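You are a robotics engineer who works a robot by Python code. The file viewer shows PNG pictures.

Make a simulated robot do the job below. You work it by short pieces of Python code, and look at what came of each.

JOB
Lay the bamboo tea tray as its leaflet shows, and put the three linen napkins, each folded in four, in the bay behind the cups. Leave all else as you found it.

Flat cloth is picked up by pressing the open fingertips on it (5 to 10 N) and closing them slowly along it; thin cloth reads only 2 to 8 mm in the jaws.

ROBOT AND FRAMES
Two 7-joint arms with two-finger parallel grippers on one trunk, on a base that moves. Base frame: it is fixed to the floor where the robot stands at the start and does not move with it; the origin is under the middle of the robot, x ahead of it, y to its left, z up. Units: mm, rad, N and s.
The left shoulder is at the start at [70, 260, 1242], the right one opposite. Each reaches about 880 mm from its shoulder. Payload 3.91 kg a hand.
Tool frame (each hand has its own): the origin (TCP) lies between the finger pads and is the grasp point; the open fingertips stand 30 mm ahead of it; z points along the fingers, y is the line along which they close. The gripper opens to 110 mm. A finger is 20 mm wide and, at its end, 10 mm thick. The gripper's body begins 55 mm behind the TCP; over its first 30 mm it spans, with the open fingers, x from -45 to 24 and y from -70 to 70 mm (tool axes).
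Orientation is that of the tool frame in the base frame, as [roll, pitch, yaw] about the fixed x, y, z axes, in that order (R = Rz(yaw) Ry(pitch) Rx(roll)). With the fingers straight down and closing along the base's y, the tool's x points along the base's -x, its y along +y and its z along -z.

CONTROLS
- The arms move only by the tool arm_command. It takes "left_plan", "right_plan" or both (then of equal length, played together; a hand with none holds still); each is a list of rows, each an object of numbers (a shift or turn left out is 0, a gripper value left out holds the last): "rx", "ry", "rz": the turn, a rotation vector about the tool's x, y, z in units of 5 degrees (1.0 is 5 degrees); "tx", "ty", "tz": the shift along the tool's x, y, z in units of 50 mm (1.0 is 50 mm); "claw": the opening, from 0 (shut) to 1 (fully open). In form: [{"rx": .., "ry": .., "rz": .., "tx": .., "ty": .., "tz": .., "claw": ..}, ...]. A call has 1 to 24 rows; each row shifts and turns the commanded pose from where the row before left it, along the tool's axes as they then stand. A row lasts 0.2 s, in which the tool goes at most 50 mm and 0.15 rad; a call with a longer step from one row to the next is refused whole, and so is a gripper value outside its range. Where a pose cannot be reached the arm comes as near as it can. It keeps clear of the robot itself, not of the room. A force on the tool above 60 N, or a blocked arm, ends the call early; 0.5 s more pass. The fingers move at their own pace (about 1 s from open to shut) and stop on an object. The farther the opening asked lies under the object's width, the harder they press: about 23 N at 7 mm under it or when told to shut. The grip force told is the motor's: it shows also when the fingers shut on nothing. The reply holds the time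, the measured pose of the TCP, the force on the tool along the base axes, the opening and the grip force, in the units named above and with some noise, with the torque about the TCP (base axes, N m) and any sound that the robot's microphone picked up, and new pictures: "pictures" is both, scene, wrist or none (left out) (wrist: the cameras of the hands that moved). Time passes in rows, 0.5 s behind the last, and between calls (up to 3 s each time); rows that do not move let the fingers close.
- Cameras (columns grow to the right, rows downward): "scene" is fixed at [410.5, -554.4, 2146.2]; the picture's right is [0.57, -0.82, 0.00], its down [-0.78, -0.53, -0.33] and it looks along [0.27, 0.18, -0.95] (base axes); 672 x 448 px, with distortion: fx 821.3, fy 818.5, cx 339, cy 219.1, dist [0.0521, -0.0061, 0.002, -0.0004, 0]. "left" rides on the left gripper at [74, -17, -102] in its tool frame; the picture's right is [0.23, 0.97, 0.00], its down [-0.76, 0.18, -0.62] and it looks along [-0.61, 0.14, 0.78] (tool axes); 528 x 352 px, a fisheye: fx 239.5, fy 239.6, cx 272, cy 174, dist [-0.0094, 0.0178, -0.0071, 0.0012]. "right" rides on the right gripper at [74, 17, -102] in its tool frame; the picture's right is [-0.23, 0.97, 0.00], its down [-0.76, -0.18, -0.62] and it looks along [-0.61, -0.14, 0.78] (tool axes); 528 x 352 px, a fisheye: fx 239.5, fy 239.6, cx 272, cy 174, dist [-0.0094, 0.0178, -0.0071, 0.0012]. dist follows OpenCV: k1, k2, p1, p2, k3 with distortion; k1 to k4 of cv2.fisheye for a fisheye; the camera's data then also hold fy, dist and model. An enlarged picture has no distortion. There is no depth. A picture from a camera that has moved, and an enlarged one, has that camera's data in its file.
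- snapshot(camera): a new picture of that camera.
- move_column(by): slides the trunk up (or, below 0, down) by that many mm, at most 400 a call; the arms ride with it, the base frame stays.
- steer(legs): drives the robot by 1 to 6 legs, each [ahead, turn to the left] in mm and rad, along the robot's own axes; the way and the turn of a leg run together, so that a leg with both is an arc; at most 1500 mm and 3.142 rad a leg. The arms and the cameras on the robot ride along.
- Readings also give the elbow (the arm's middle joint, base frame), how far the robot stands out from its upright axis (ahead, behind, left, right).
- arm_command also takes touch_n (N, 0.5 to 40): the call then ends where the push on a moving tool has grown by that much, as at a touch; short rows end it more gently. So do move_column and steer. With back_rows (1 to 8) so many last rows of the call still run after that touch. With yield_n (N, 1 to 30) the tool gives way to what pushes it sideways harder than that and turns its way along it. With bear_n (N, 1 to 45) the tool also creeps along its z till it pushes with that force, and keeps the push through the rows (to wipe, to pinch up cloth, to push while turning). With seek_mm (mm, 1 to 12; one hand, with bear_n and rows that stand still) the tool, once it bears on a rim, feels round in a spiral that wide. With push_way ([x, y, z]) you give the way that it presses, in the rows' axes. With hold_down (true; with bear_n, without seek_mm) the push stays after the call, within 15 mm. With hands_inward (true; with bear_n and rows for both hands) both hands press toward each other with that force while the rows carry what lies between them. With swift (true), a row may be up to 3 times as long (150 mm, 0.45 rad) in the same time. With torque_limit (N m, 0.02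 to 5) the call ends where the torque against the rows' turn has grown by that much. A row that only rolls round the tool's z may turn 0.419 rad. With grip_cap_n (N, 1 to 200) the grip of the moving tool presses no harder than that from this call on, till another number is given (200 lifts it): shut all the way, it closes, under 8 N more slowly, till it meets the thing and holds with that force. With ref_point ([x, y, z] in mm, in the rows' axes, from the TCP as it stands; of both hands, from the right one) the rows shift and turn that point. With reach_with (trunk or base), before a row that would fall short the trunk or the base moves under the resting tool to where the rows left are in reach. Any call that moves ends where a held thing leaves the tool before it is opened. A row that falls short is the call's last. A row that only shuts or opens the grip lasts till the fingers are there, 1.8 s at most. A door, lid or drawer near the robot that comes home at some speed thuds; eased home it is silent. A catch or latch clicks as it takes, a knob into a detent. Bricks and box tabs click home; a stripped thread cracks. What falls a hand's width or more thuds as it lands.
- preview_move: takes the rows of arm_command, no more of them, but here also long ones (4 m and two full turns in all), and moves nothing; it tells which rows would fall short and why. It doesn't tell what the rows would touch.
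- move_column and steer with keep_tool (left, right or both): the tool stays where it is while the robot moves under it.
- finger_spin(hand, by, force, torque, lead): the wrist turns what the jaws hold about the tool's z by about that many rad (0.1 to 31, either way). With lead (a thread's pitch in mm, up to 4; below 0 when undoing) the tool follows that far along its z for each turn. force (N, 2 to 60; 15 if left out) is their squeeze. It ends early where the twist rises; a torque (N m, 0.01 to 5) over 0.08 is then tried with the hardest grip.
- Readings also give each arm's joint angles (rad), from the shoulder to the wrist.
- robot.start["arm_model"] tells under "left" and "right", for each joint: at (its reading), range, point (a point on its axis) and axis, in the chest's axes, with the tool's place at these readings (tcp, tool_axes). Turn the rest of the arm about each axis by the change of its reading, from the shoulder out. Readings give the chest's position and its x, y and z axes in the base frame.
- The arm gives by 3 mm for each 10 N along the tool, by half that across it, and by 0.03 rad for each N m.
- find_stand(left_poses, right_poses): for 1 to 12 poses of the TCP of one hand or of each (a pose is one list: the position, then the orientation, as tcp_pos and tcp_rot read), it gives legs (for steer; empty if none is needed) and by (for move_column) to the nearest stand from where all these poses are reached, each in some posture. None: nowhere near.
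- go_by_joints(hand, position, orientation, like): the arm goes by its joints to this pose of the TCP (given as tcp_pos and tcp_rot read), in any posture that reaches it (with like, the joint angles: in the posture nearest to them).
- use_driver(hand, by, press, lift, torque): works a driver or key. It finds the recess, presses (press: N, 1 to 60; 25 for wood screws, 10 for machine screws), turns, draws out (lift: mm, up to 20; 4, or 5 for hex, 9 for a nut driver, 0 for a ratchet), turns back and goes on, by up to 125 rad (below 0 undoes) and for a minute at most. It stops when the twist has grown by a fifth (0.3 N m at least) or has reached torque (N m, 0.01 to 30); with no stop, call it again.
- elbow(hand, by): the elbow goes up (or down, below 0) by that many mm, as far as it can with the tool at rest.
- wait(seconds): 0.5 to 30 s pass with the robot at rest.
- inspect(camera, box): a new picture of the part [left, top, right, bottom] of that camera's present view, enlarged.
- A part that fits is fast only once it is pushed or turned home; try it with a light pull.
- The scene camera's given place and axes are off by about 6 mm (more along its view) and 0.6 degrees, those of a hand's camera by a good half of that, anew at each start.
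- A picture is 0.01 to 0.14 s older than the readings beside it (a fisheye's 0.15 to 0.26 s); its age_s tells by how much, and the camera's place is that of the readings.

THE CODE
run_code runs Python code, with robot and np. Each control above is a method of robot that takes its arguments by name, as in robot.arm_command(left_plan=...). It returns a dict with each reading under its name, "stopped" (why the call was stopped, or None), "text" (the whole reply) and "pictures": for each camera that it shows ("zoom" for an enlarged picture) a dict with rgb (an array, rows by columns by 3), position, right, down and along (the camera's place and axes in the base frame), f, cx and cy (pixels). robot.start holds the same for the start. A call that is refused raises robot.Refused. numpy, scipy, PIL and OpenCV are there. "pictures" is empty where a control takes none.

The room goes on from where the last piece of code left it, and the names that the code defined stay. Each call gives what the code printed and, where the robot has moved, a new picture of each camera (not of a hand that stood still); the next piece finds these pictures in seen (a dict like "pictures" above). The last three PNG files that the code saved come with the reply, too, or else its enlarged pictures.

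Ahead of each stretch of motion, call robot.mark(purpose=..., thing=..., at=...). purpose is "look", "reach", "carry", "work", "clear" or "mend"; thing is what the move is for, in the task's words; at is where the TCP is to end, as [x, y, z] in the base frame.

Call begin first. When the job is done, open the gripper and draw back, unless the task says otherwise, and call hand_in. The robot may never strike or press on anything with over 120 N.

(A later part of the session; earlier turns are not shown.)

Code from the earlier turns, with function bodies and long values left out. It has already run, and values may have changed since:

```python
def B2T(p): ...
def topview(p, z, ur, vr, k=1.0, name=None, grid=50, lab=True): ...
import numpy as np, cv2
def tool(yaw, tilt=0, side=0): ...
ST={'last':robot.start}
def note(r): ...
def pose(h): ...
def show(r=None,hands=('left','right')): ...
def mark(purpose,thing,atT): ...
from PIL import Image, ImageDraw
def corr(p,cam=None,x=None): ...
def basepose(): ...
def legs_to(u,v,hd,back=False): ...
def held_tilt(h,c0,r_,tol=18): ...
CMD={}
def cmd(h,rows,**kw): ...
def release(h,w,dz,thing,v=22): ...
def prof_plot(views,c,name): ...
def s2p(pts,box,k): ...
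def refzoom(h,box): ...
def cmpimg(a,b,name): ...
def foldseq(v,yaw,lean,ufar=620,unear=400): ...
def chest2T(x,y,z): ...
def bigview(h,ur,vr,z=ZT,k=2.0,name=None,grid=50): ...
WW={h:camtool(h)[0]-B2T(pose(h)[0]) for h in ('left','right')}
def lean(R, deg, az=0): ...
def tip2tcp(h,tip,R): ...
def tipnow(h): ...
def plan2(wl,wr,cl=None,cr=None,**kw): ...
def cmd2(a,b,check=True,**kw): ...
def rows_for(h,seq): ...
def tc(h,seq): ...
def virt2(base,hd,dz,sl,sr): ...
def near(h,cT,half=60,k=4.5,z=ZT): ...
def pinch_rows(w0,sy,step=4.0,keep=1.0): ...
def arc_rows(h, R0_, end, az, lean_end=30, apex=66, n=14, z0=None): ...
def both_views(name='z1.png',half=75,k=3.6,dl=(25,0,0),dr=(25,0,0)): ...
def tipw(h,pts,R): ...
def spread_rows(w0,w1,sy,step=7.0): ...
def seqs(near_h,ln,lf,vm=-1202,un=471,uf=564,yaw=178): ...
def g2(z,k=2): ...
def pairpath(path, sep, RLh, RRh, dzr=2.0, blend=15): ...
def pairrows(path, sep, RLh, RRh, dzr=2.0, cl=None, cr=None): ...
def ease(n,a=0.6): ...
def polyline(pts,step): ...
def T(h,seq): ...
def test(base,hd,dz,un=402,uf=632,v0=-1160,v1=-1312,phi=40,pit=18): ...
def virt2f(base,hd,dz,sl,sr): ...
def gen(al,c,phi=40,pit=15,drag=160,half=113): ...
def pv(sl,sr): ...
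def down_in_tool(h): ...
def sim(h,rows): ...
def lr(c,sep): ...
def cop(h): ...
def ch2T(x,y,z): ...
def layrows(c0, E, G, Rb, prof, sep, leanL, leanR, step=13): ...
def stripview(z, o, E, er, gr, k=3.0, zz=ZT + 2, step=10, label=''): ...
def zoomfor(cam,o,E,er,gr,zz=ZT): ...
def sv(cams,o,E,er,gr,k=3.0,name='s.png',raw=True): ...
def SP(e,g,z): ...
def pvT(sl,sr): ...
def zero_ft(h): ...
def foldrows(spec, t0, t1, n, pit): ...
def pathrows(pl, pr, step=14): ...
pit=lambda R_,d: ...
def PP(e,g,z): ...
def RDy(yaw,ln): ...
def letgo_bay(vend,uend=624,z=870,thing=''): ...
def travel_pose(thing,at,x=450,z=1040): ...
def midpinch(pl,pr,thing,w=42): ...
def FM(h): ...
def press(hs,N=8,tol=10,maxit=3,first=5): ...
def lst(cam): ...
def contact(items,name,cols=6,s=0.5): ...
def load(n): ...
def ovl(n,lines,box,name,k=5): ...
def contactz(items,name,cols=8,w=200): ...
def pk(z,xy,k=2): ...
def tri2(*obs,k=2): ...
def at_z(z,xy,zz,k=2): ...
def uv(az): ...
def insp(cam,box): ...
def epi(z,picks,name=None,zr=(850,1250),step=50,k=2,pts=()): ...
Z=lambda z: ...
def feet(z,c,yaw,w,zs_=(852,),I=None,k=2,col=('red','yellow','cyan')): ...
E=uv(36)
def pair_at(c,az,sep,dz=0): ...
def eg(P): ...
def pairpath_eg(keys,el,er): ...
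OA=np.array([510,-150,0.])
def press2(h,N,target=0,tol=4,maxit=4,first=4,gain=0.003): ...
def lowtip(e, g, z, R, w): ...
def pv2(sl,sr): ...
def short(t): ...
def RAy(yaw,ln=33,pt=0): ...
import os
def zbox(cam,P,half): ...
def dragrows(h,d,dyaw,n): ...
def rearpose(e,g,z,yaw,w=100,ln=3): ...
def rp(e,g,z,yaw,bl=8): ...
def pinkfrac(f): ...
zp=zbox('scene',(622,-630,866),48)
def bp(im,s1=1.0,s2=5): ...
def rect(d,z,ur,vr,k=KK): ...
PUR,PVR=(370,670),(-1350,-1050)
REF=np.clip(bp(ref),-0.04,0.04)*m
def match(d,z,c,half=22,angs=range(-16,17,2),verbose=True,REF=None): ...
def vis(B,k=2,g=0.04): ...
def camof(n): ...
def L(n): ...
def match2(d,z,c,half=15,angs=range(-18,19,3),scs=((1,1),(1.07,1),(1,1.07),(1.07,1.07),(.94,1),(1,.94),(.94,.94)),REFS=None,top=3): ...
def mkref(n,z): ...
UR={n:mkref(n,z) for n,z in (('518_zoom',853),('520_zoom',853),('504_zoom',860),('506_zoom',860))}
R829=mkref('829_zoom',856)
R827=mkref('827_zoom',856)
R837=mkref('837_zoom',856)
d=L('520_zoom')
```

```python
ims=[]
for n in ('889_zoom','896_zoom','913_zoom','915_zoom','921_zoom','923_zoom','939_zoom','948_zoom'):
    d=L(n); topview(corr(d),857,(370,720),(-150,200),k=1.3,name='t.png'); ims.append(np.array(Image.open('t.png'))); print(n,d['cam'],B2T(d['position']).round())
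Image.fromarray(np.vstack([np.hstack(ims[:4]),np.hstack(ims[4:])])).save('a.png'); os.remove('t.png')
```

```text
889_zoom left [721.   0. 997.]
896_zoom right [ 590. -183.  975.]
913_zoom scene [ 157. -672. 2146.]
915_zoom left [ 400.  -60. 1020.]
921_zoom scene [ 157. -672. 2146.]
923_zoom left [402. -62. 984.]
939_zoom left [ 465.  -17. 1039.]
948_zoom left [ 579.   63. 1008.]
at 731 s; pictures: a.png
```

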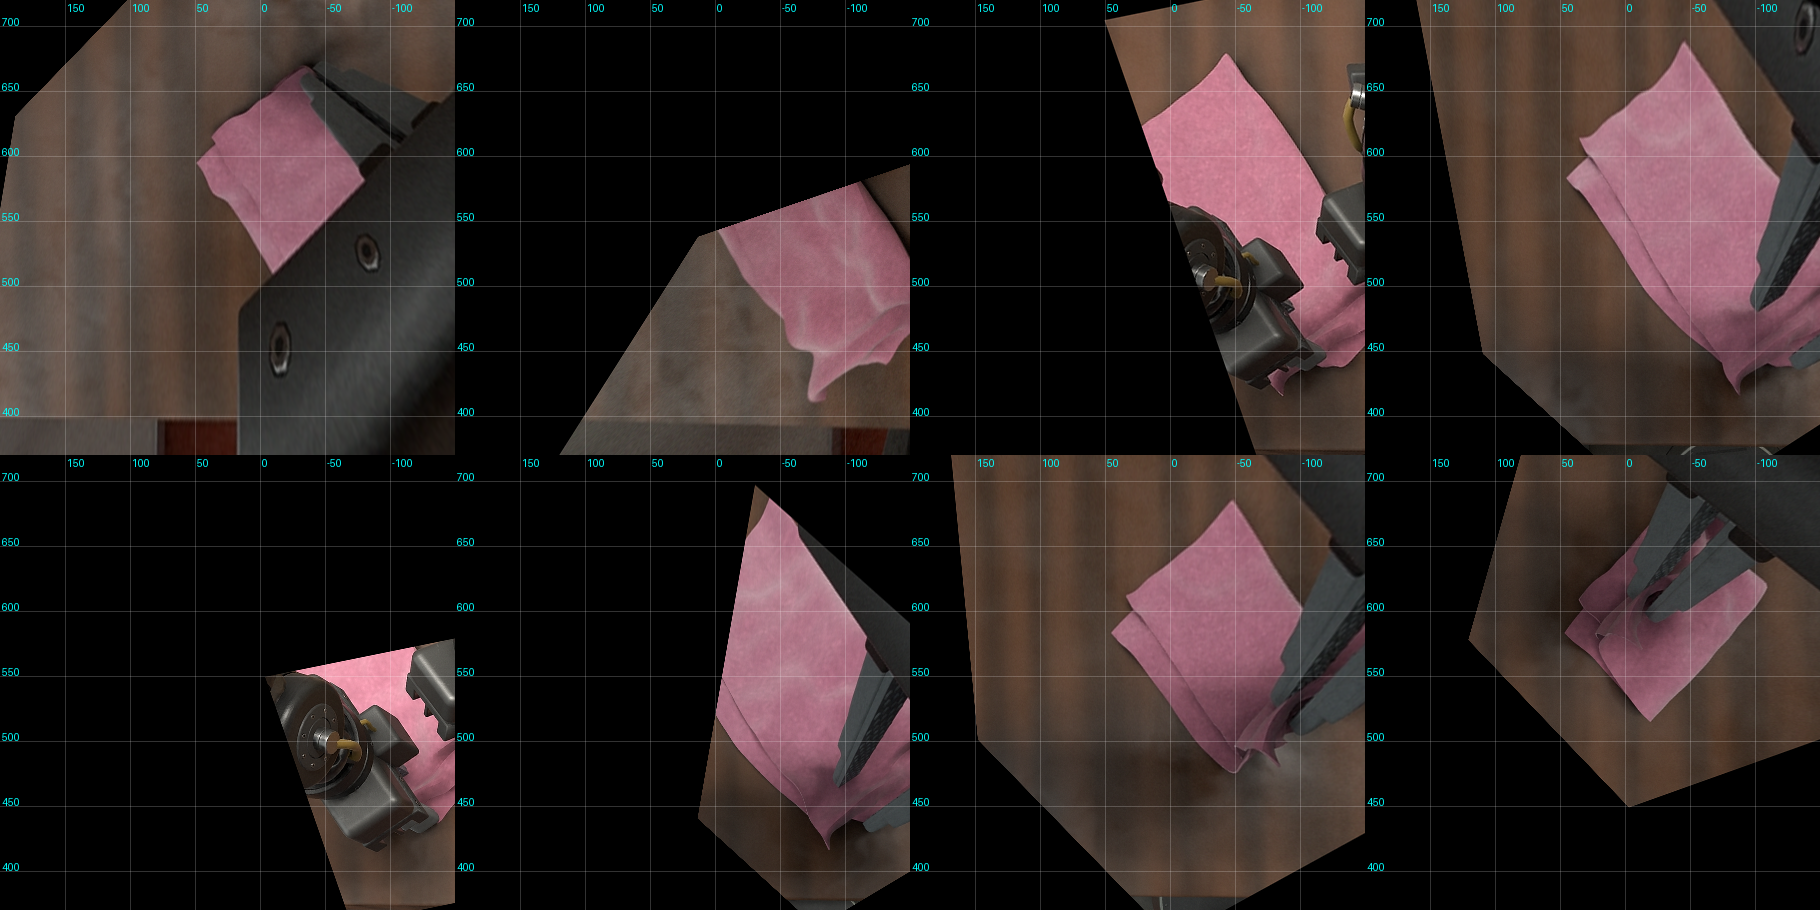

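```python
d=L('913_zoom'); d9=L('923_zoom')
for nm,RF in (('top',REF),('518',UR['518_zoom']),('520',UR['520_zoom']),('829',R829)):
    print(nm)
    for dd,c in ((d,(610,-25)),(d,(590,-60)),(d9,(545,-50)),(d9,(500,-60))): match2(dd,855,c,half=16,angs=range(-60,-15,3),REFS=RF,top=2)
```

```text
top
(610, -25) [(0.4, 1, 63, 597, -1115, 1, 1), (0.4, 0, 129, 610, -1255, 1.07, 1)]
(590, -60) [(0.4, 0, 162, 411, -1241, 1.07, 1), (0.39, 1, 252, 498, -1101, 1.07, 1)]
(545, -50) [(0.39, 0, 135, 637, -1263, 0.94, 0.94), (0.39, 0, -24, 540, -1275, 1, 1.07)]
(500, -60) [(0.37, 1, 54, 607, -1100, 1, 1.07), (0.36, 0, 135, 470, -1086, 1.07, 1.07)]
518
(610, -25) [(0.38, 0, 57, 515, -1092, 1.07, 1.07), (0.36, 1, 63, 521, -1145, 0.94, 1)]
(590, -60) [(0.35, 0, 33, 570, -1104, 1.07, 1.07), (0.34, 1, 123, 577, -1114, 1, 1.07)]
(545, -50) [(0.38, 1, 249, 566, -1068, 1.07, 1), (0.38, 0, 225, 540, -1075, 1.07, 1)]
(500, -60) [(0.63, 0, 237, 557, -1168, 1, 1.07), (0.41, 1, 252, 575, -1096, 1.07, 1)]
520
(610, -25) [(0.59, 0, 237, 524, -1285, 1.07, 1), (0.35, 1, 153, 548, -1276, 1.07, 1)]
(590, -60) [(0.36, 1, 132, 568, -1247, 1, 1.07), (0.35, 0, 48, 569, -1242, 1.07, 1)]
(545, -50) [(0.4, 1, 237, 453, -1309, 1, 1), (0.4, 0, 234, 469, -1319, 1, 1.07)]
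(500, -60) [(0.4, 0, 48, 563, -1165, 1.07, 1.07), (0.39, 0, -21, 487, -1184, 1.07, 1)]
829
(610, -25) [(0.37, 0, 162, 595, -1243, 0.94, 1), (0.34, 0, 234, 521, -1203, 1.07, 1.07)]
(590, -60) [(0.38, 0, 132, 411, -1173, 1, 1.07), (0.36, 1, 150, 456, -1232, 1, 1)]
(545, -50) [(0.44, 1, 147, 456, -1125, 1.07, 1.07), (0.43, 0, 66, 444, -1269, 1.07, 1)]
(500, -60) [(0.41, 1, -57, 540, -1165, 1, 1.07), (0.39, 1, 237, 522, -1156, 1, 1.07)]
at 731 s; pictures: none, as the robot has not moved
```

```python
# leaflet's tilt from the scene picture
ps=dict(robot.snapshot(camera='scene')['pictures']['scene'],cam='scene')
bl=at_z(ps,(518,255),853); br=at_z(ps,(996,347),853); print(bl,br)
for z in (950,1000,1050,1100,1150):
    q=at_z(ps,(1094,24),z); print(z,q.round(),((q-br)@(br-bl)/np.linalg.norm(br-bl)).round(1))
print(WW)
```

```text
[ 743.63 -415.23  853.  ] [ 739.87 -835.24  853.  ]
950 [1007. -864.  950.] 26.1
1000 [ 972. -856. 1000.] 18.4
1050 [ 937. -848. 1050.] 10.7
1100 [ 901. -840. 1100.] 3.0
1150 [ 866. -832. 1150.] -4.7
{'left': array([ 1.  , -0.45,  0.15]), 'right': array([0.08, 0.81, 1.  ])}
at 731 s; pictures: none, as the robot has not moved
```

```python
def tp(h,p,R): return (tip2tcp(h,p,R),R)
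def pickseq():
    RL0=tool(0); 
    sl=[tp('left',(560,-500,1040),tool(345))]*4+[tp('left',(565,-590,900),RL0),tp('left',(572,-597,864),RL0),tp('left',(560,-590,1000),RL0),tp('left',(500,-560,1150),RL0),tp('left',(470,-590,1150),RL0)]
    Rh=lean(tool(80),20,100)
    sr=[tp('right',(560,-740,1040),tool(30)),tp('right',(600,-600,900),tool(5)),tp('right',(600,-600,866),tool(5)),tp('right',(650,-665,930),Rh),tp('right',(650,-665,930),Rh),tp('right',(650,-665,930),Rh),tp('right',(640,-700,1040),lean(tool(110),10,120)),tp('right',(640,-740,1150),tool(135)),tp('right',(640,-750,1150),tool(140))]
    return sl,sr
sl,sr=pickseq()
for b,hd in (((85,-700),15),((85,-640),10),((85,-780),25)): print(b,hd,virt2f(b,hd,0,sl,sr))
for b,hd in (((85,-1450),40),((85,-1400),35),((85,-1500),45),((60,-1450),40)):
    sl=[tp('left',(412,v,z),tool(0)) for v,z in ((-1300,1150),(-1330,1110),(-1290,1060),(-1200,960),(-1130,890),(-1095,862))]
    sr=[tp('right',(638,v,z),tool(180)) for v,z in ((-1300,1150),(-1330,1110),(-1290,1060),(-1200,960),(-1130,890),(-1100,862))]
    print(b,hd,virt2f(b,hd,0,sl,sr))
print(ST['last']['text'][:1500])
```

```text
(85, -700) 15 l:8, 9 joint 5, 7 at its end (1 is at the 51.0 | r:2, 3 joint 5, 7 at its end (1 is at the 151.0
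(85, -640) 10 l:8, 9 joint 5, 7 at its end (1 is at the 165.0 | r:2, 3 joint 5, 7 at its end (1 is at the 70.0
(85, -780) 25 r:1, 2, 3, 4 joint 5, 7 at its end (1 is at the 14.0
(85, -1450) 40 OK
(85, -1400) 35 l:1, 2, 3, 4 joint 5, 7 at its end (1 is at the 11.0
(85, -1500) 45 OK
(60, -1450) 40 OK
time: 730.9
left_tcp_pos: [649.6, 380.7, 955.3]
left_tcp_rot: [-3.14, -0.002, 2.363]
left_force: [0.2, 0.0, -0.8]
left_moment: [-0.01, 0.02, -0.02]
left_grip_width: 110.0
left_grip_force: 0.0
left_joint angles: [1.733, 0.051, -2.267, 0.846, -1.129, 0.567, 1.157]
left_elbow: [411.0, 343.0, 1278.0]
right_tcp_pos: [631.4, 230.5, 883.7]
right_tcp_rot: [3.14, 0.436, -0.536]
right_force: [0.6, 0.3, 3.4]
right_moment: [-0.08, 0.13, 0.02]
right_grip_width: 10.2
right_grip_force: 0.1
right_joint angles: [1.553, -0.15, -2.155, 0.846, -0.805, 0.716, 0.71]
right_elbow: [613.0, -41.0, 1213.0]
left joints allow a turn about the tool's z of: [4.363, -2.094]
trunk travel left (down, up): [-747.0, 193.0]
robot x, y, heading: [140.2, -96.6, 0.503]
stands out: [740.0, 280.0, 340.0, 320.0]
chest position: [141.9, -96.8, 1236.6]
chest axes: [[0.8768, 0.4808, 0.0], [-0.4808, 0.8768, 0.0004], [0.0002, -0.0004, 1.0]]
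stops so far: 3, the hardest at 73 N
at 731 s; pictures: scene
```

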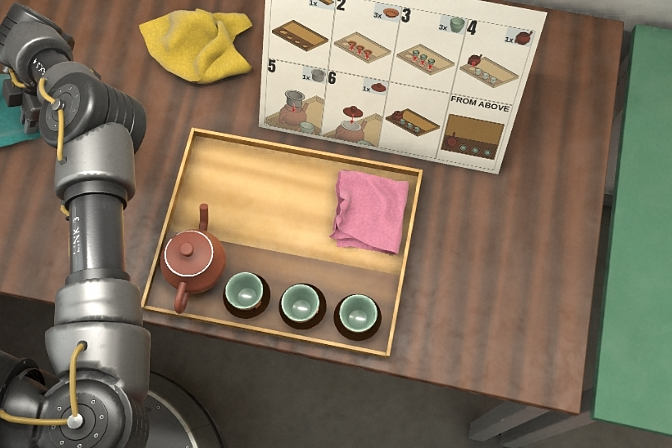

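```python
def pickseq(y0):
    RL0=tool(0); 
    sl=[tp('left',(520,-490,1040),tool(335))]*4+[tp('left',(565,-590,900),RL0),tp('left',(572,-597,864),RL0),tp('left',(560,-590,1000),RL0),tp('left',(510,-560,1150),tool(350)),tp('left',(480,-540,1150),tool(350))]
    Rh=lean(tool(y0+45),20,110)
    sr=[tp('right',(560,-720,1040),tool(y0+10)),tp('right',(600,-600,900),tool(y0)),tp('right',(600,-600,866),tool(y0)),tp('right',(650,-665,930),Rh),tp('right',(650,-665,930),Rh),tp('right',(650,-665,930),Rh),tp('right',(640,-700,1040),lean(tool(y0+70),10,120)),tp('right',(630,-720,1150),tool(y0+90)),tp('right',(620,-720,1150),tool(y0+100))]
    return sl,sr
for y0 in (45,70,90):
    sl,sr=pickseq(y0)
    for b,hd in (((85,-720),20),((85,-780),25),((85,-850),30)): print(y0,b,hd,virt2f(b,hd,0,sl,sr))
```

```text
45 (85, -720) 20 OK
45 (85, -780) 25 OK
45 (85, -850) 30 OK
70 (85, -720) 20 OK
70 (85, -780) 25 OK
70 (85, -850) 30 OK
90 (85, -720) 20 OK
90 (85, -780) 25 OK
90 (85, -850) 30 OK
at 731 s; pictures: scene
```

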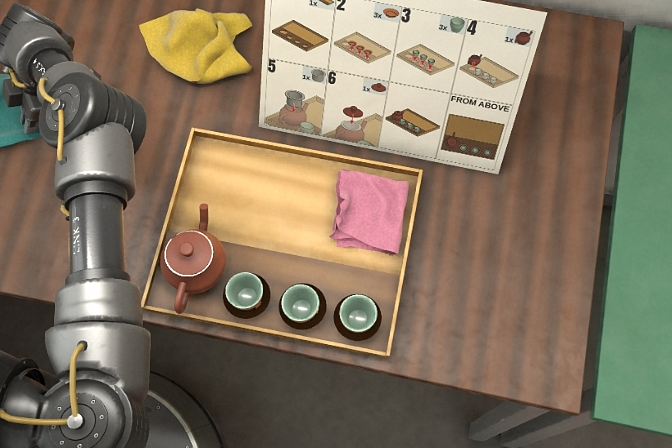

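```python
bp_,hd=basepose(); tr=tipnow('right'); Rr=pose('right')[1]
RLt=tool(315+hd); RRt=tool(65+hd)
wl=tipw('left',[ch2T(450,190,1040)],RLt)
wr=[(tip2tcp('right',tr+[8,-12,60],Rr),Rr,30),(tip2tcp('right',ch2T(470,-110,1040),RRt),RRt)]
a,b=plan2(wl,wr,cl=34,cr=30,v=40)
mark('clear','teal napkin',wr[-1][0]); print(len(a)); r=cmd2(a,b)
zt=zbox('scene',SP(245,-60,855),50); zs=sv(['scene'],OA,E,(150,360),(-160,50),k=3,raw=False)
print(legs_to(85,-800,27,back=True))
```

```text
11
t 733.6 stopped: None
left T [ 521.    87.7 1068.7] yaw -39.5 z [0.001, 0.001, -1.0] F [ 0.4  0.1 -0.9] M [-0.01  0.05 -0.01] w 34.0 g 0.0 q [ 2.11  0.48 -1.99  2.13 -1.19  0.32  2.4 ] elb [ 428.  297. 1404.]
right T [ 570.1 -211.3 1069.4] yaw 70.4 z [-0.003, -0.002, -1.0] F [ 0.9  0.5 -0.1] M [-0.05  0.13 -0.01] w 30.2 g 0.0 q [ 2.05  0.27 -1.92  1.95 -1.21  0.35  2.09] elb [ 526. -440. 1399.]
  | left joints allow a turn about the tool's z of: [5.411, -0.524]
  | right joints allow a turn about the tool's z of: [0.873, -5.236]
  | stops so far: 3, the hardest at 73 N
[[0.0, 1.4672309617788641], [-655.9180905886763, 0.0], [0.0, -1.0891664449448342]]
at 734 s; pictures: scene, right, left, s.png
```

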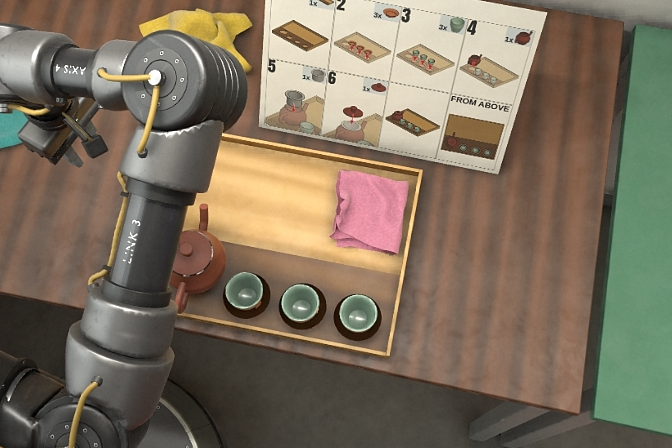

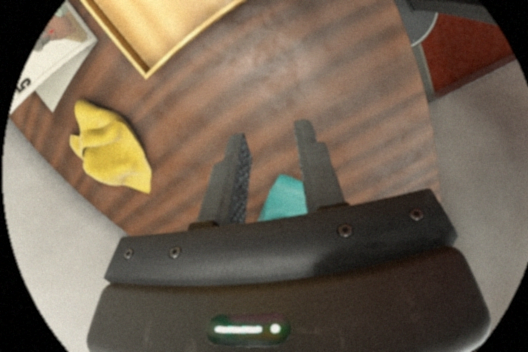

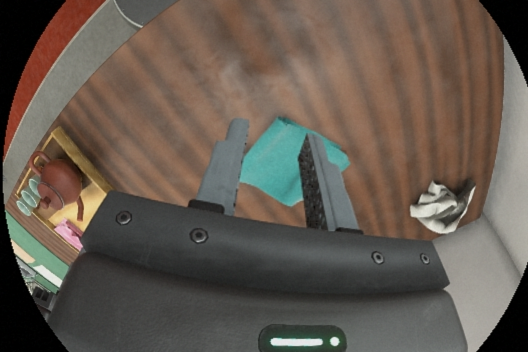

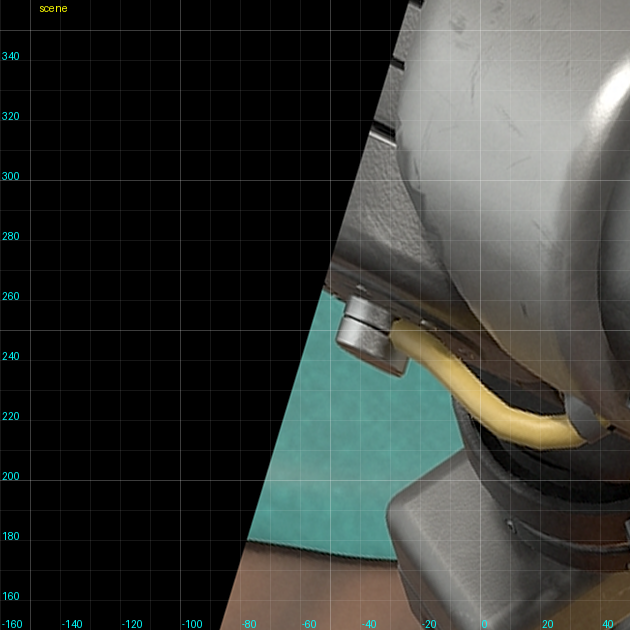

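```python
print(ST['last']['stands out'])
zW0=zbox('left',(950,100,890),45); zY0=zbox('right',(875,-245,870),50); zY0s=zbox('scene',(875,-245,870),70)
Image.fromarray(g2(zW0)).save('a.png')
mark('mend','pink cloth (not one of the napkins), to go back where it lay',(600,-600,930))
r=note(robot.steer(legs=legs_to(85,-800,27,back=True))); CMD.clear(); show(r); print(basepose())
```

```text
[530.0, 280.0, 480.0, 400.0]
t 743.7 stopped: None
left T [ 393.3 -447.5 1068.4] yaw -19.2 z [-0.003, 0.001, -1.0] F [ 0.2 -0.1 -0.7] M [ 0.01  0.02 -0.01] w 34.0 g 0.0 q [ 2.1   0.48 -1.98  2.12 -1.2   0.32  2.4 ] elb [ 234. -283. 1404.]
right T [ 543.2 -710.7 1068.9] yaw 90.8 z [-0.002, -0.005, -1.0] F [ 0.1  0.5 -0.8] M [-0.07  0.03 -0.03] w 30.2 g 0.2 q [ 2.05  0.27 -1.92  1.94 -1.21  0.36  2.09] elb [ 581. -940. 1398.]
  | stops so far: 3, the hardest at 73 N
(array([  70.76, -813.95, 1236.7 ]), np.float64(25.634525052378404))
at 744 s; pictures: scene, right, left, a.png
```

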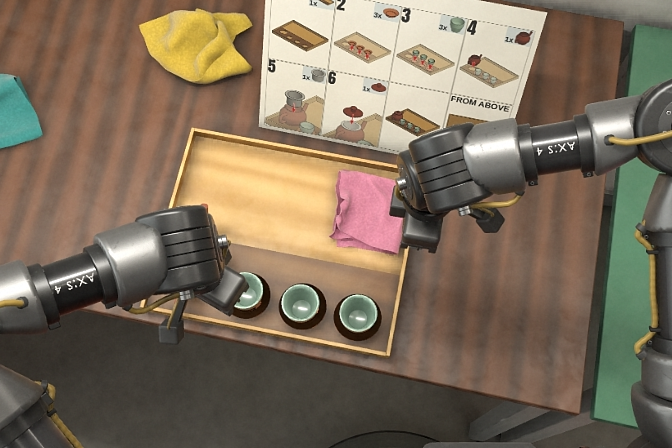

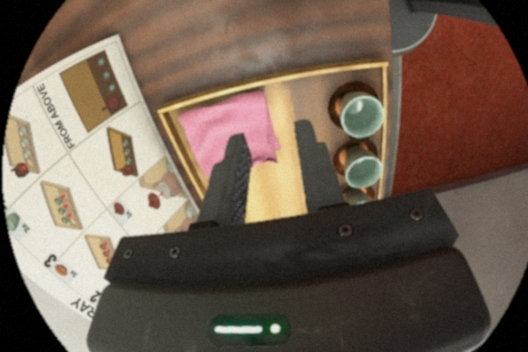

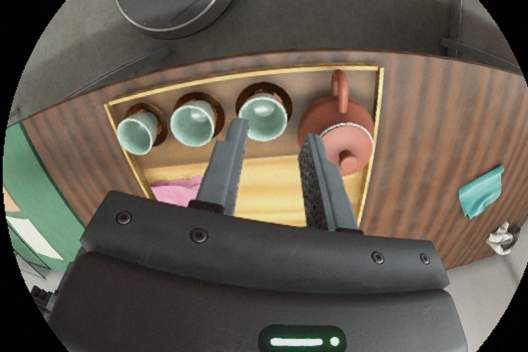

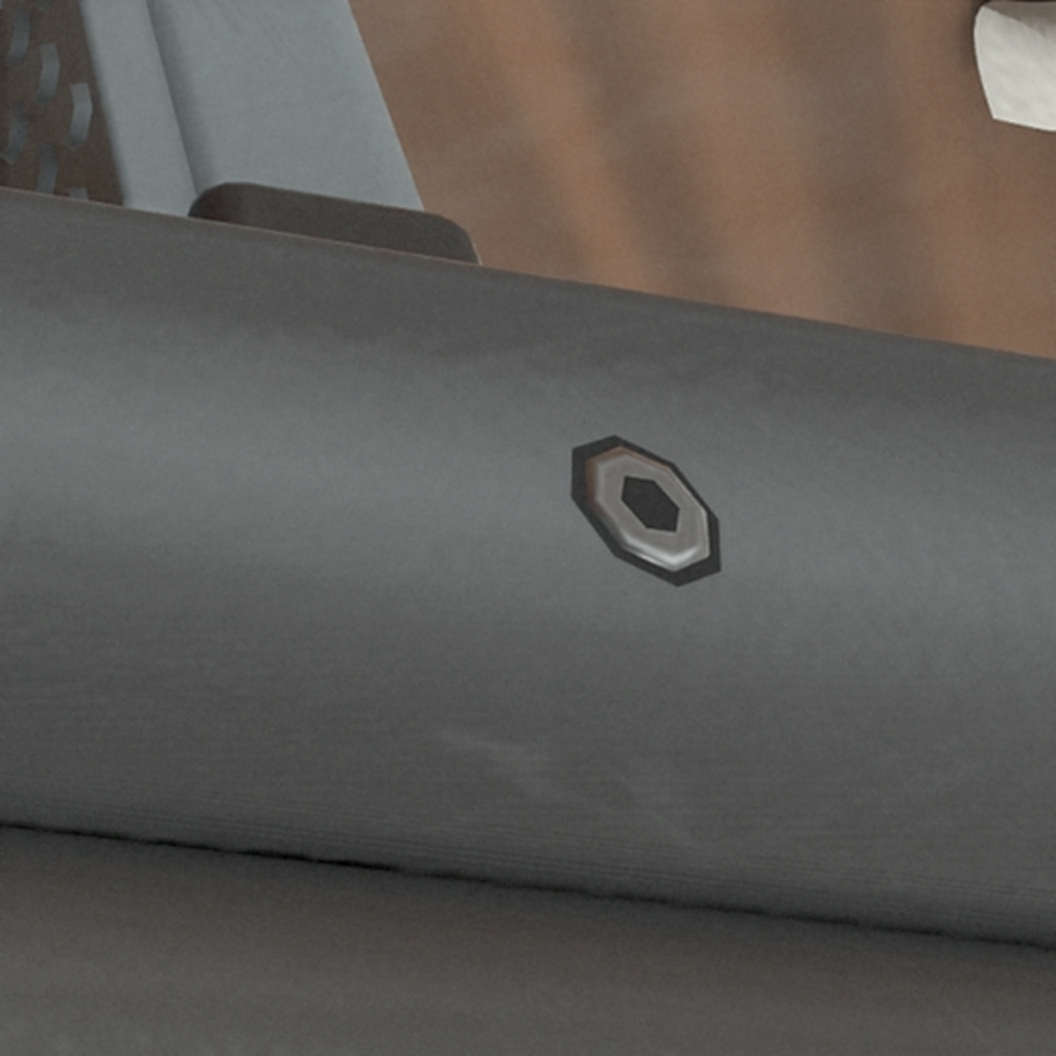

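```python
z1=zbox('scene',(590,-592,868),22); z2=zbox('right',(590,-592,868),30)
Image.fromarray(g2(z1)).save('a.png'); Image.fromarray(g2(z2)).save('b.png')
zt=zbox('scene',(640,-10,855),56); Image.fromarray(g2(zt)).save('c.png')
```

```text
at 744 s; pictures: a.png, b.png, c.png
```

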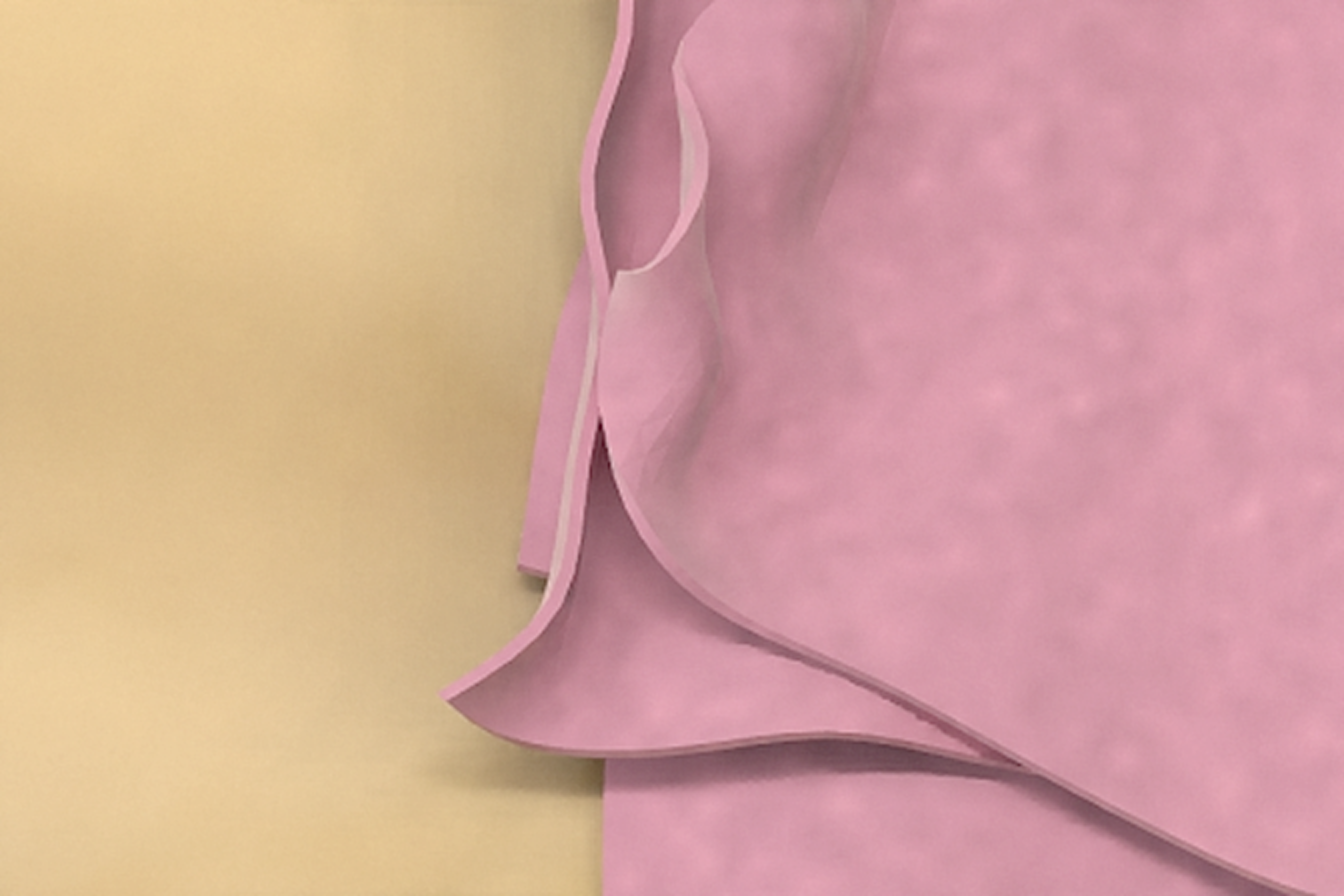

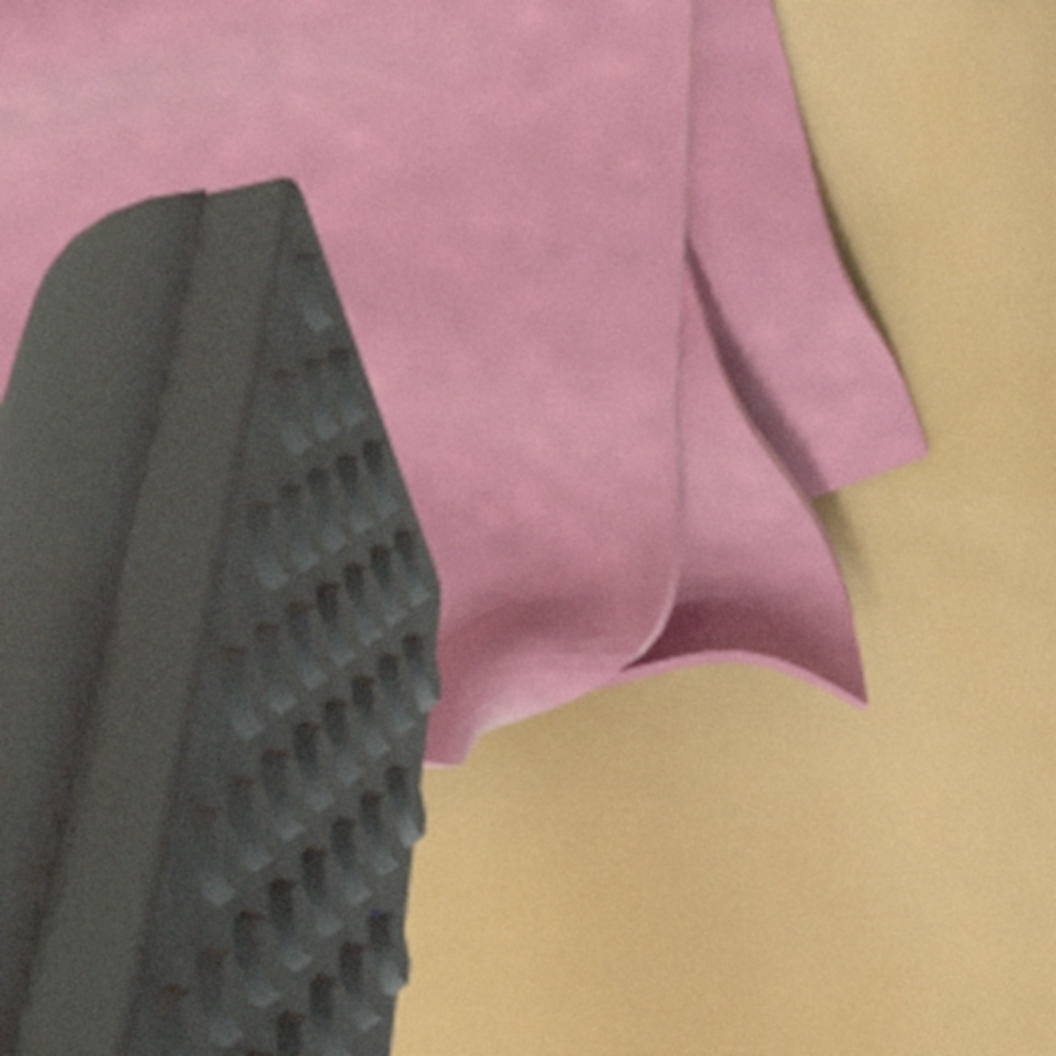

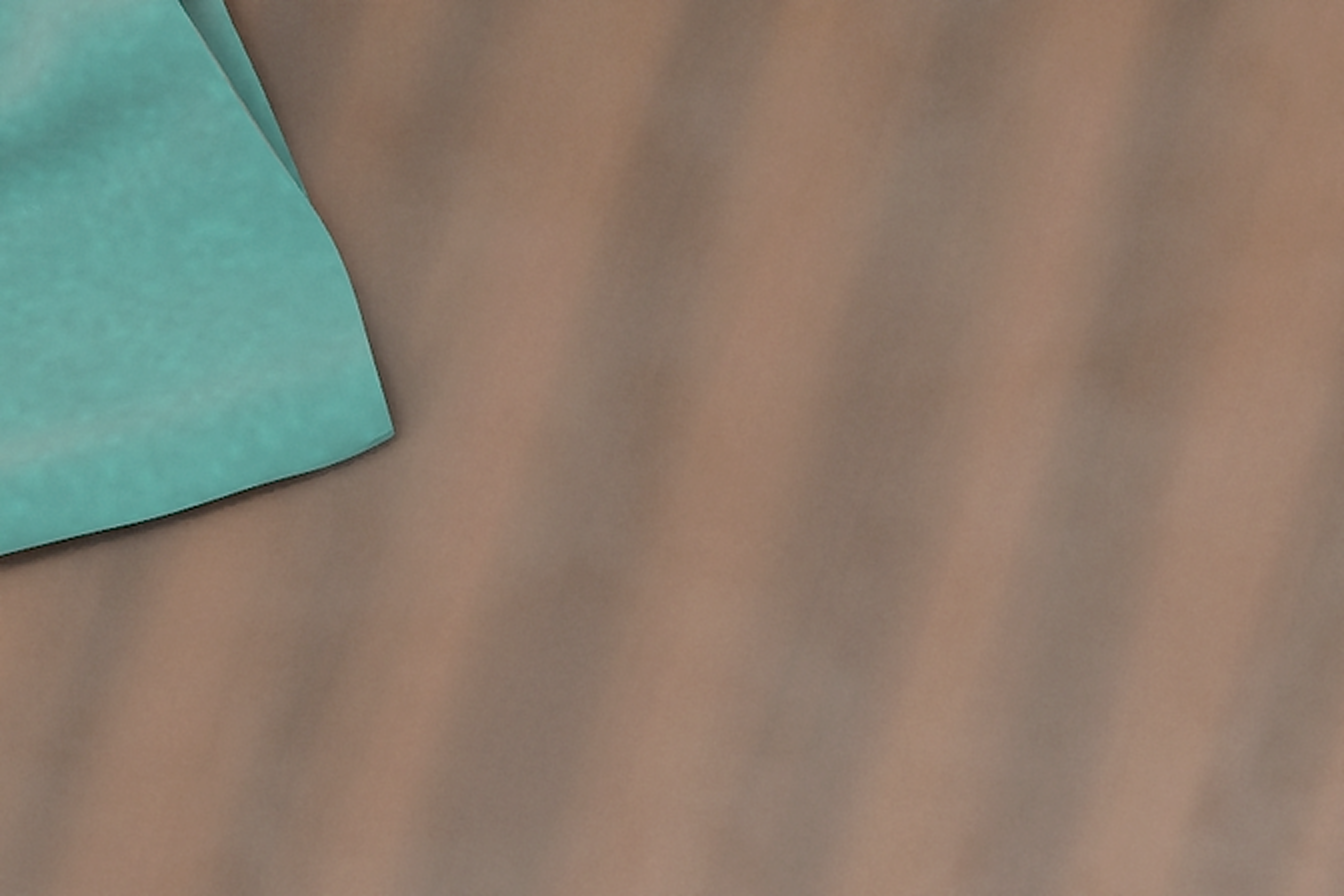

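```python
Tt=tri2((z1,(443,695)),(z2,(867,708))); Bc=tri2((zp,(0,0)),(z2,(927,457))) if False else None
I=epi(z2,[(z1,(618,272)),(z1,(600,410)),(z1,(560,590)),(z1,(690,590)),(z1,(700,170)),(z1,(1030,770)),(z1,(604,758))],'b.png',zr=(860,900),step=10)
```

```text
[ 562.8 -577.   880.7] [0.2 0.2]
at 744 s; pictures: b.png
```

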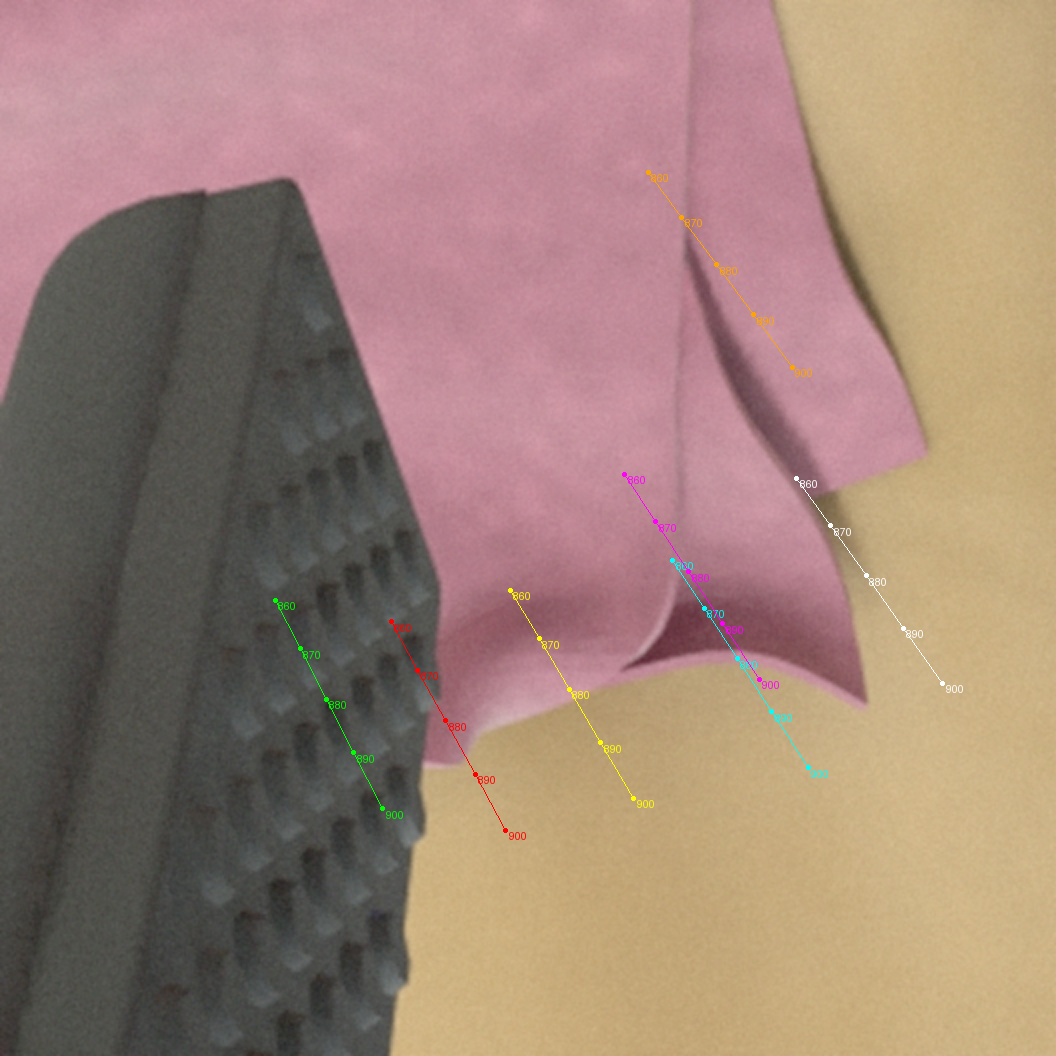

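```python
Ct=at_z(z1,(618,272),888); print(Ct, at_z(z1,(700,170),886), at_z(z1,(675,60),886), at_z(z1,(590,180),878),at_z(z1,(560,590),879))
Rh=lean(tool(215),20,135); RL0=lean(tool(355),8,-10)
park=tp('left',(470,-490,1000),tool(350))
sl=[park]*5+[tp('left',(565,-575,915),RL0),tp('left',(572,-582,868),RL0),tp('left',(555,-575,980),RL0),tp('left',(510,-540,1100),tool(355)),tp('left',(490,-530,1150),tool(355))]
sr=[tp('right',(580,-660,980),tool(135)),tp('right',(606,-590,915),tool(180)),tp('right',(606,-588,879),tool(180)),tp('right',(630,-630,930),tool(200)),tp('right',(655,-665,935),Rh),tp('right',(655,-665,935),Rh),tp('right',(655,-665,935),Rh),tp('right',(650,-690,1010),lean(tool(250),10,135)),tp('right',(640,-700,1110),tool(285)),tp('right',(640,-700,1150),tool(312))]
b,hd=basepose(); print(virt2f(b,hd,0,sl,sr))
for b,hd in (((85,-1450),40),((85,-1500),45)):
    sl2=[tp('left',(412,-1300,1150),tool(0))]*3+[tp('left',(412,v,z),tool(0)) for v,z in ((-1300,1150),(-1330,1110),(-1290,1060),(-1200,960),(-1130,890),(-1085,862))]
    sr2=[tp('right',(638,-1300,1150),tool(y)) for y in (180,260,330)]+[tp('right',(638,v,z),tool(360)) for v,z in ((-1300,1150),(-1330,1110),(-1290,1060),(-1200,960),(-1130,890),(-1090,862))]
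    print(b,hd,virt2f(b,hd,0,sl2,sr2))
```

```text
[ 598.11 -584.17  888.  ] [ 608.7  -588.79  886.  ] [ 617.59 -584.95  886.  ] [ 608.94 -579.68  878.  ] [ 573.69 -584.34  879.  ]
OK
(85, -1450) 40 OK
(85, -1500) 45 OK
at 744 s; pictures: scene
```

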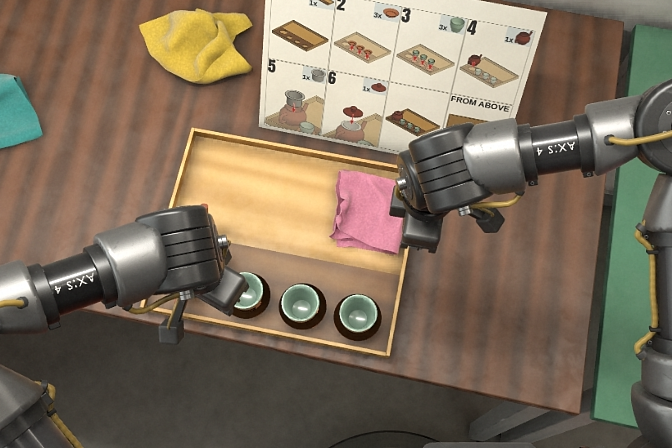

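```python
R180=tool(180)
wr=[(tip2tcp('right',(603,-592,965),tool(172)),tool(172),25),tp('right',(606,-587,912),R180)]
wl=[tp('left',(530,-455,985),tool(350))]
a,b=plan2(wl,wr,cl=28,cr=24,v=40)
mark('reach','pink cloth',tip2tcp('right',(606,-587,879),R180)); r=cmd2(a,b)
z2=zbox('right',(595,-588,880),50); z3=zbox('left',(595,-585,878),25)
feet(z2,(606,-587),180,24,zs_=(879,888)).save('a.png'); epi(z3,[],'b.png',pts=[Ct,Tt,(609,-589,886),(609,-580,878)])
```

```text
t 747.0 stopped: None
left T [ 528.5 -454.8 1014.5] yaw -9.9 z [0.0, 0.0, -1.0] F [ 0.2  0.  -0.6] M [-0.02  0.03 -0.01] w 28.0 g 0.1 q [ 1.92  0.2  -2.07  1.53 -1.16  0.36  2.26] elb [ 323. -351. 1353.]
right T [ 606.1 -587.9  941.4] yaw 179.7 z [-0.002, 0.0, -1.0] F [0.7 0.4 0.3] M [-0.05  0.09 -0.01] w 24.2 g 0.0 q [ 1.8  -0.09 -2.21  1.26 -1.    0.42  0.28] elb [ 553. -806. 1305.]
  | left joints allow a turn about the tool's z of: [5.411, -0.698]
  | right joints allow a turn about the tool's z of: [2.967, -3.491]
  | stops so far: 3, the hardest at 73 N
at 747 s; pictures: scene, right, left, a.png, b.png
```

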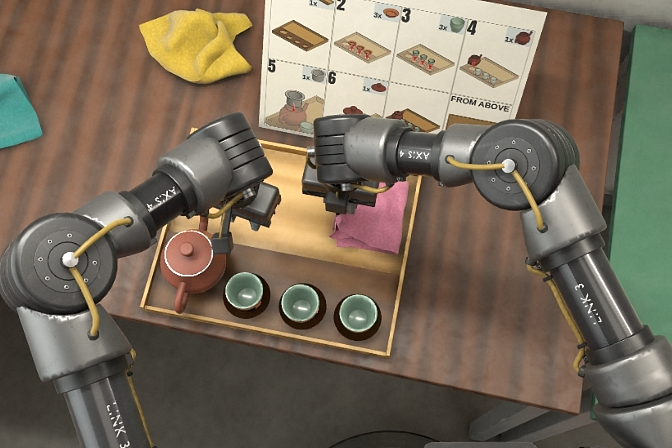

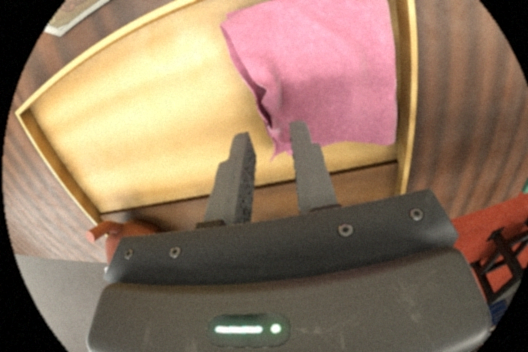

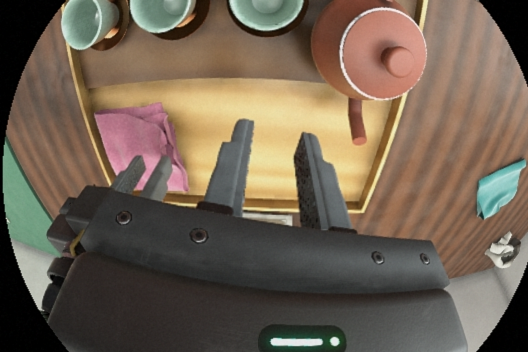

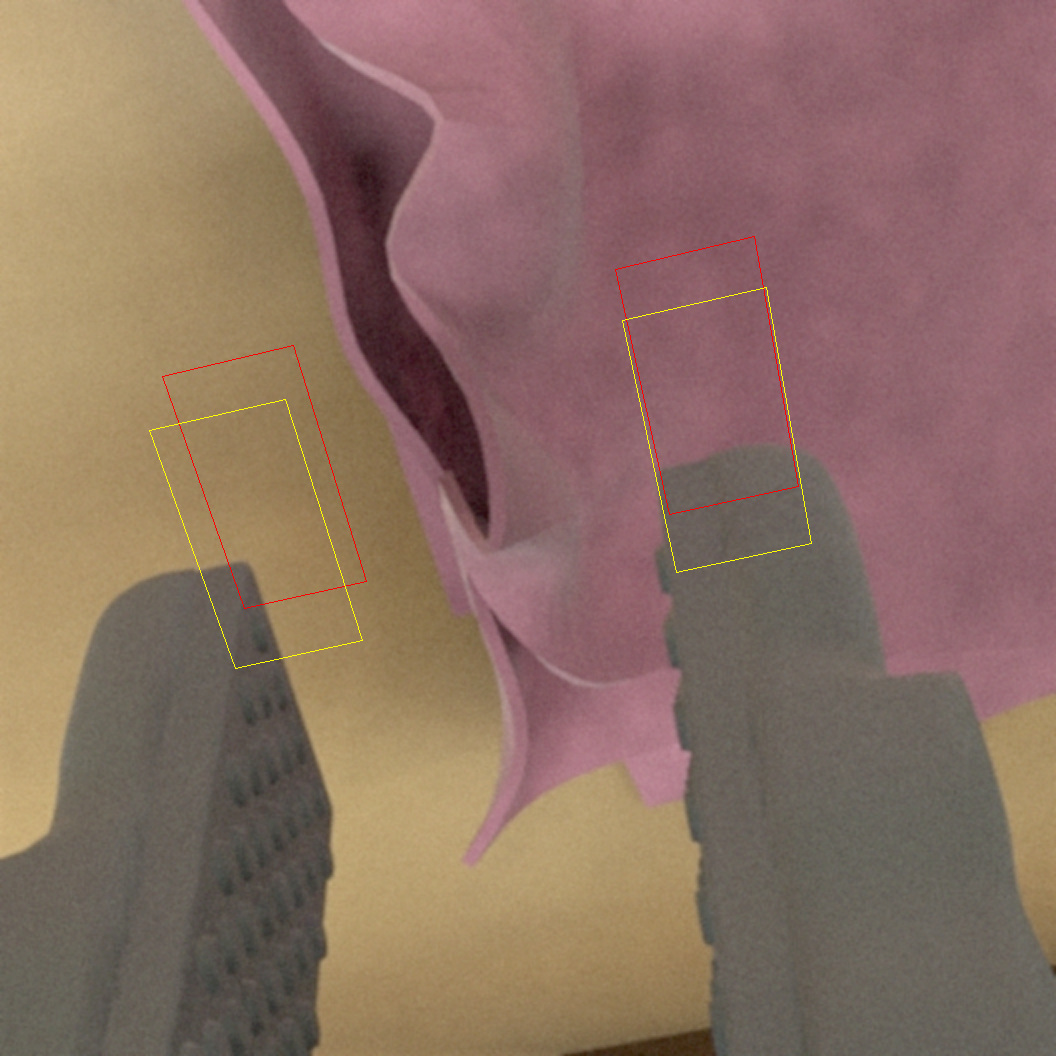

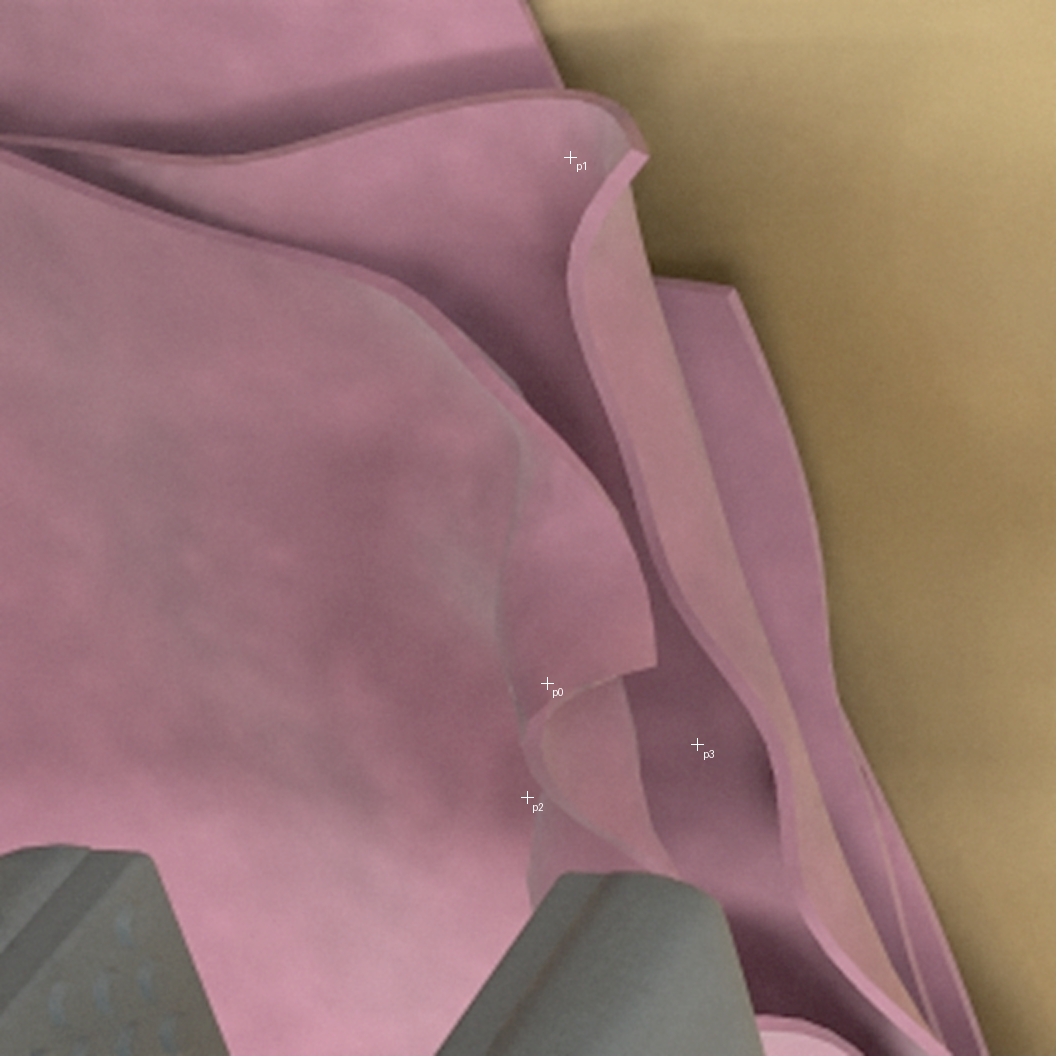

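```python
print('T'); tri2((z1,(443,695)),(z3,(645,152))); tri2((z2,(468,862)),(z3,(645,152))); tri2((z1,(443,695)),(z2,(468,862)),(z3,(645,152)))
print('C'); tri2((z1,(618,272)),(z3,(655,665))); tri2((z2,(440,475)),(z3,(655,665))); tri2((z1,(618,272)),(z2,(440,475)),(z3,(655,665)))
print('inner base corner'); tri2((z1,(519,568)),(z3,(737,290))); tri2((z2,(455,612)),(z3,(737,290)))
print('C edge bend'); tri2((z2,(490,545)),(z3,(535,735)))
epi(z3,[(z1,(590,180)),(z1,(603,300)),(z1,(560,590)),(z1,(690,590)),(z1,(600,410)),(z1,(700,170)),(z1,(720,370))],'b.png',zr=(860,890),step=10)
```

```text
T
[ 565.7 -576.3  871.9] [0.4 0.4]
[ 564.8 -575.2  874.6] [0.2 0.2]
[ 564.8 -575.7  874.2] [0.9 0.5 0.6]
C
[ 603.2 -583.   875.5] [0.7 0.7]
[ 602.7 -582.3  877.2] [0.3 0.3]
[ 602.5 -582.7  876.8] [0.8 0.3 0.8]
inner base corner
[ 582.5 -579.   857.4] [0.5 0.5]
[ 581.5 -577.9  860.3] [0.4 0.4]
C edge bend
[ 601.9 -586.   888.5] [0.3 0.3]
at 747 s; pictures: b.png
```

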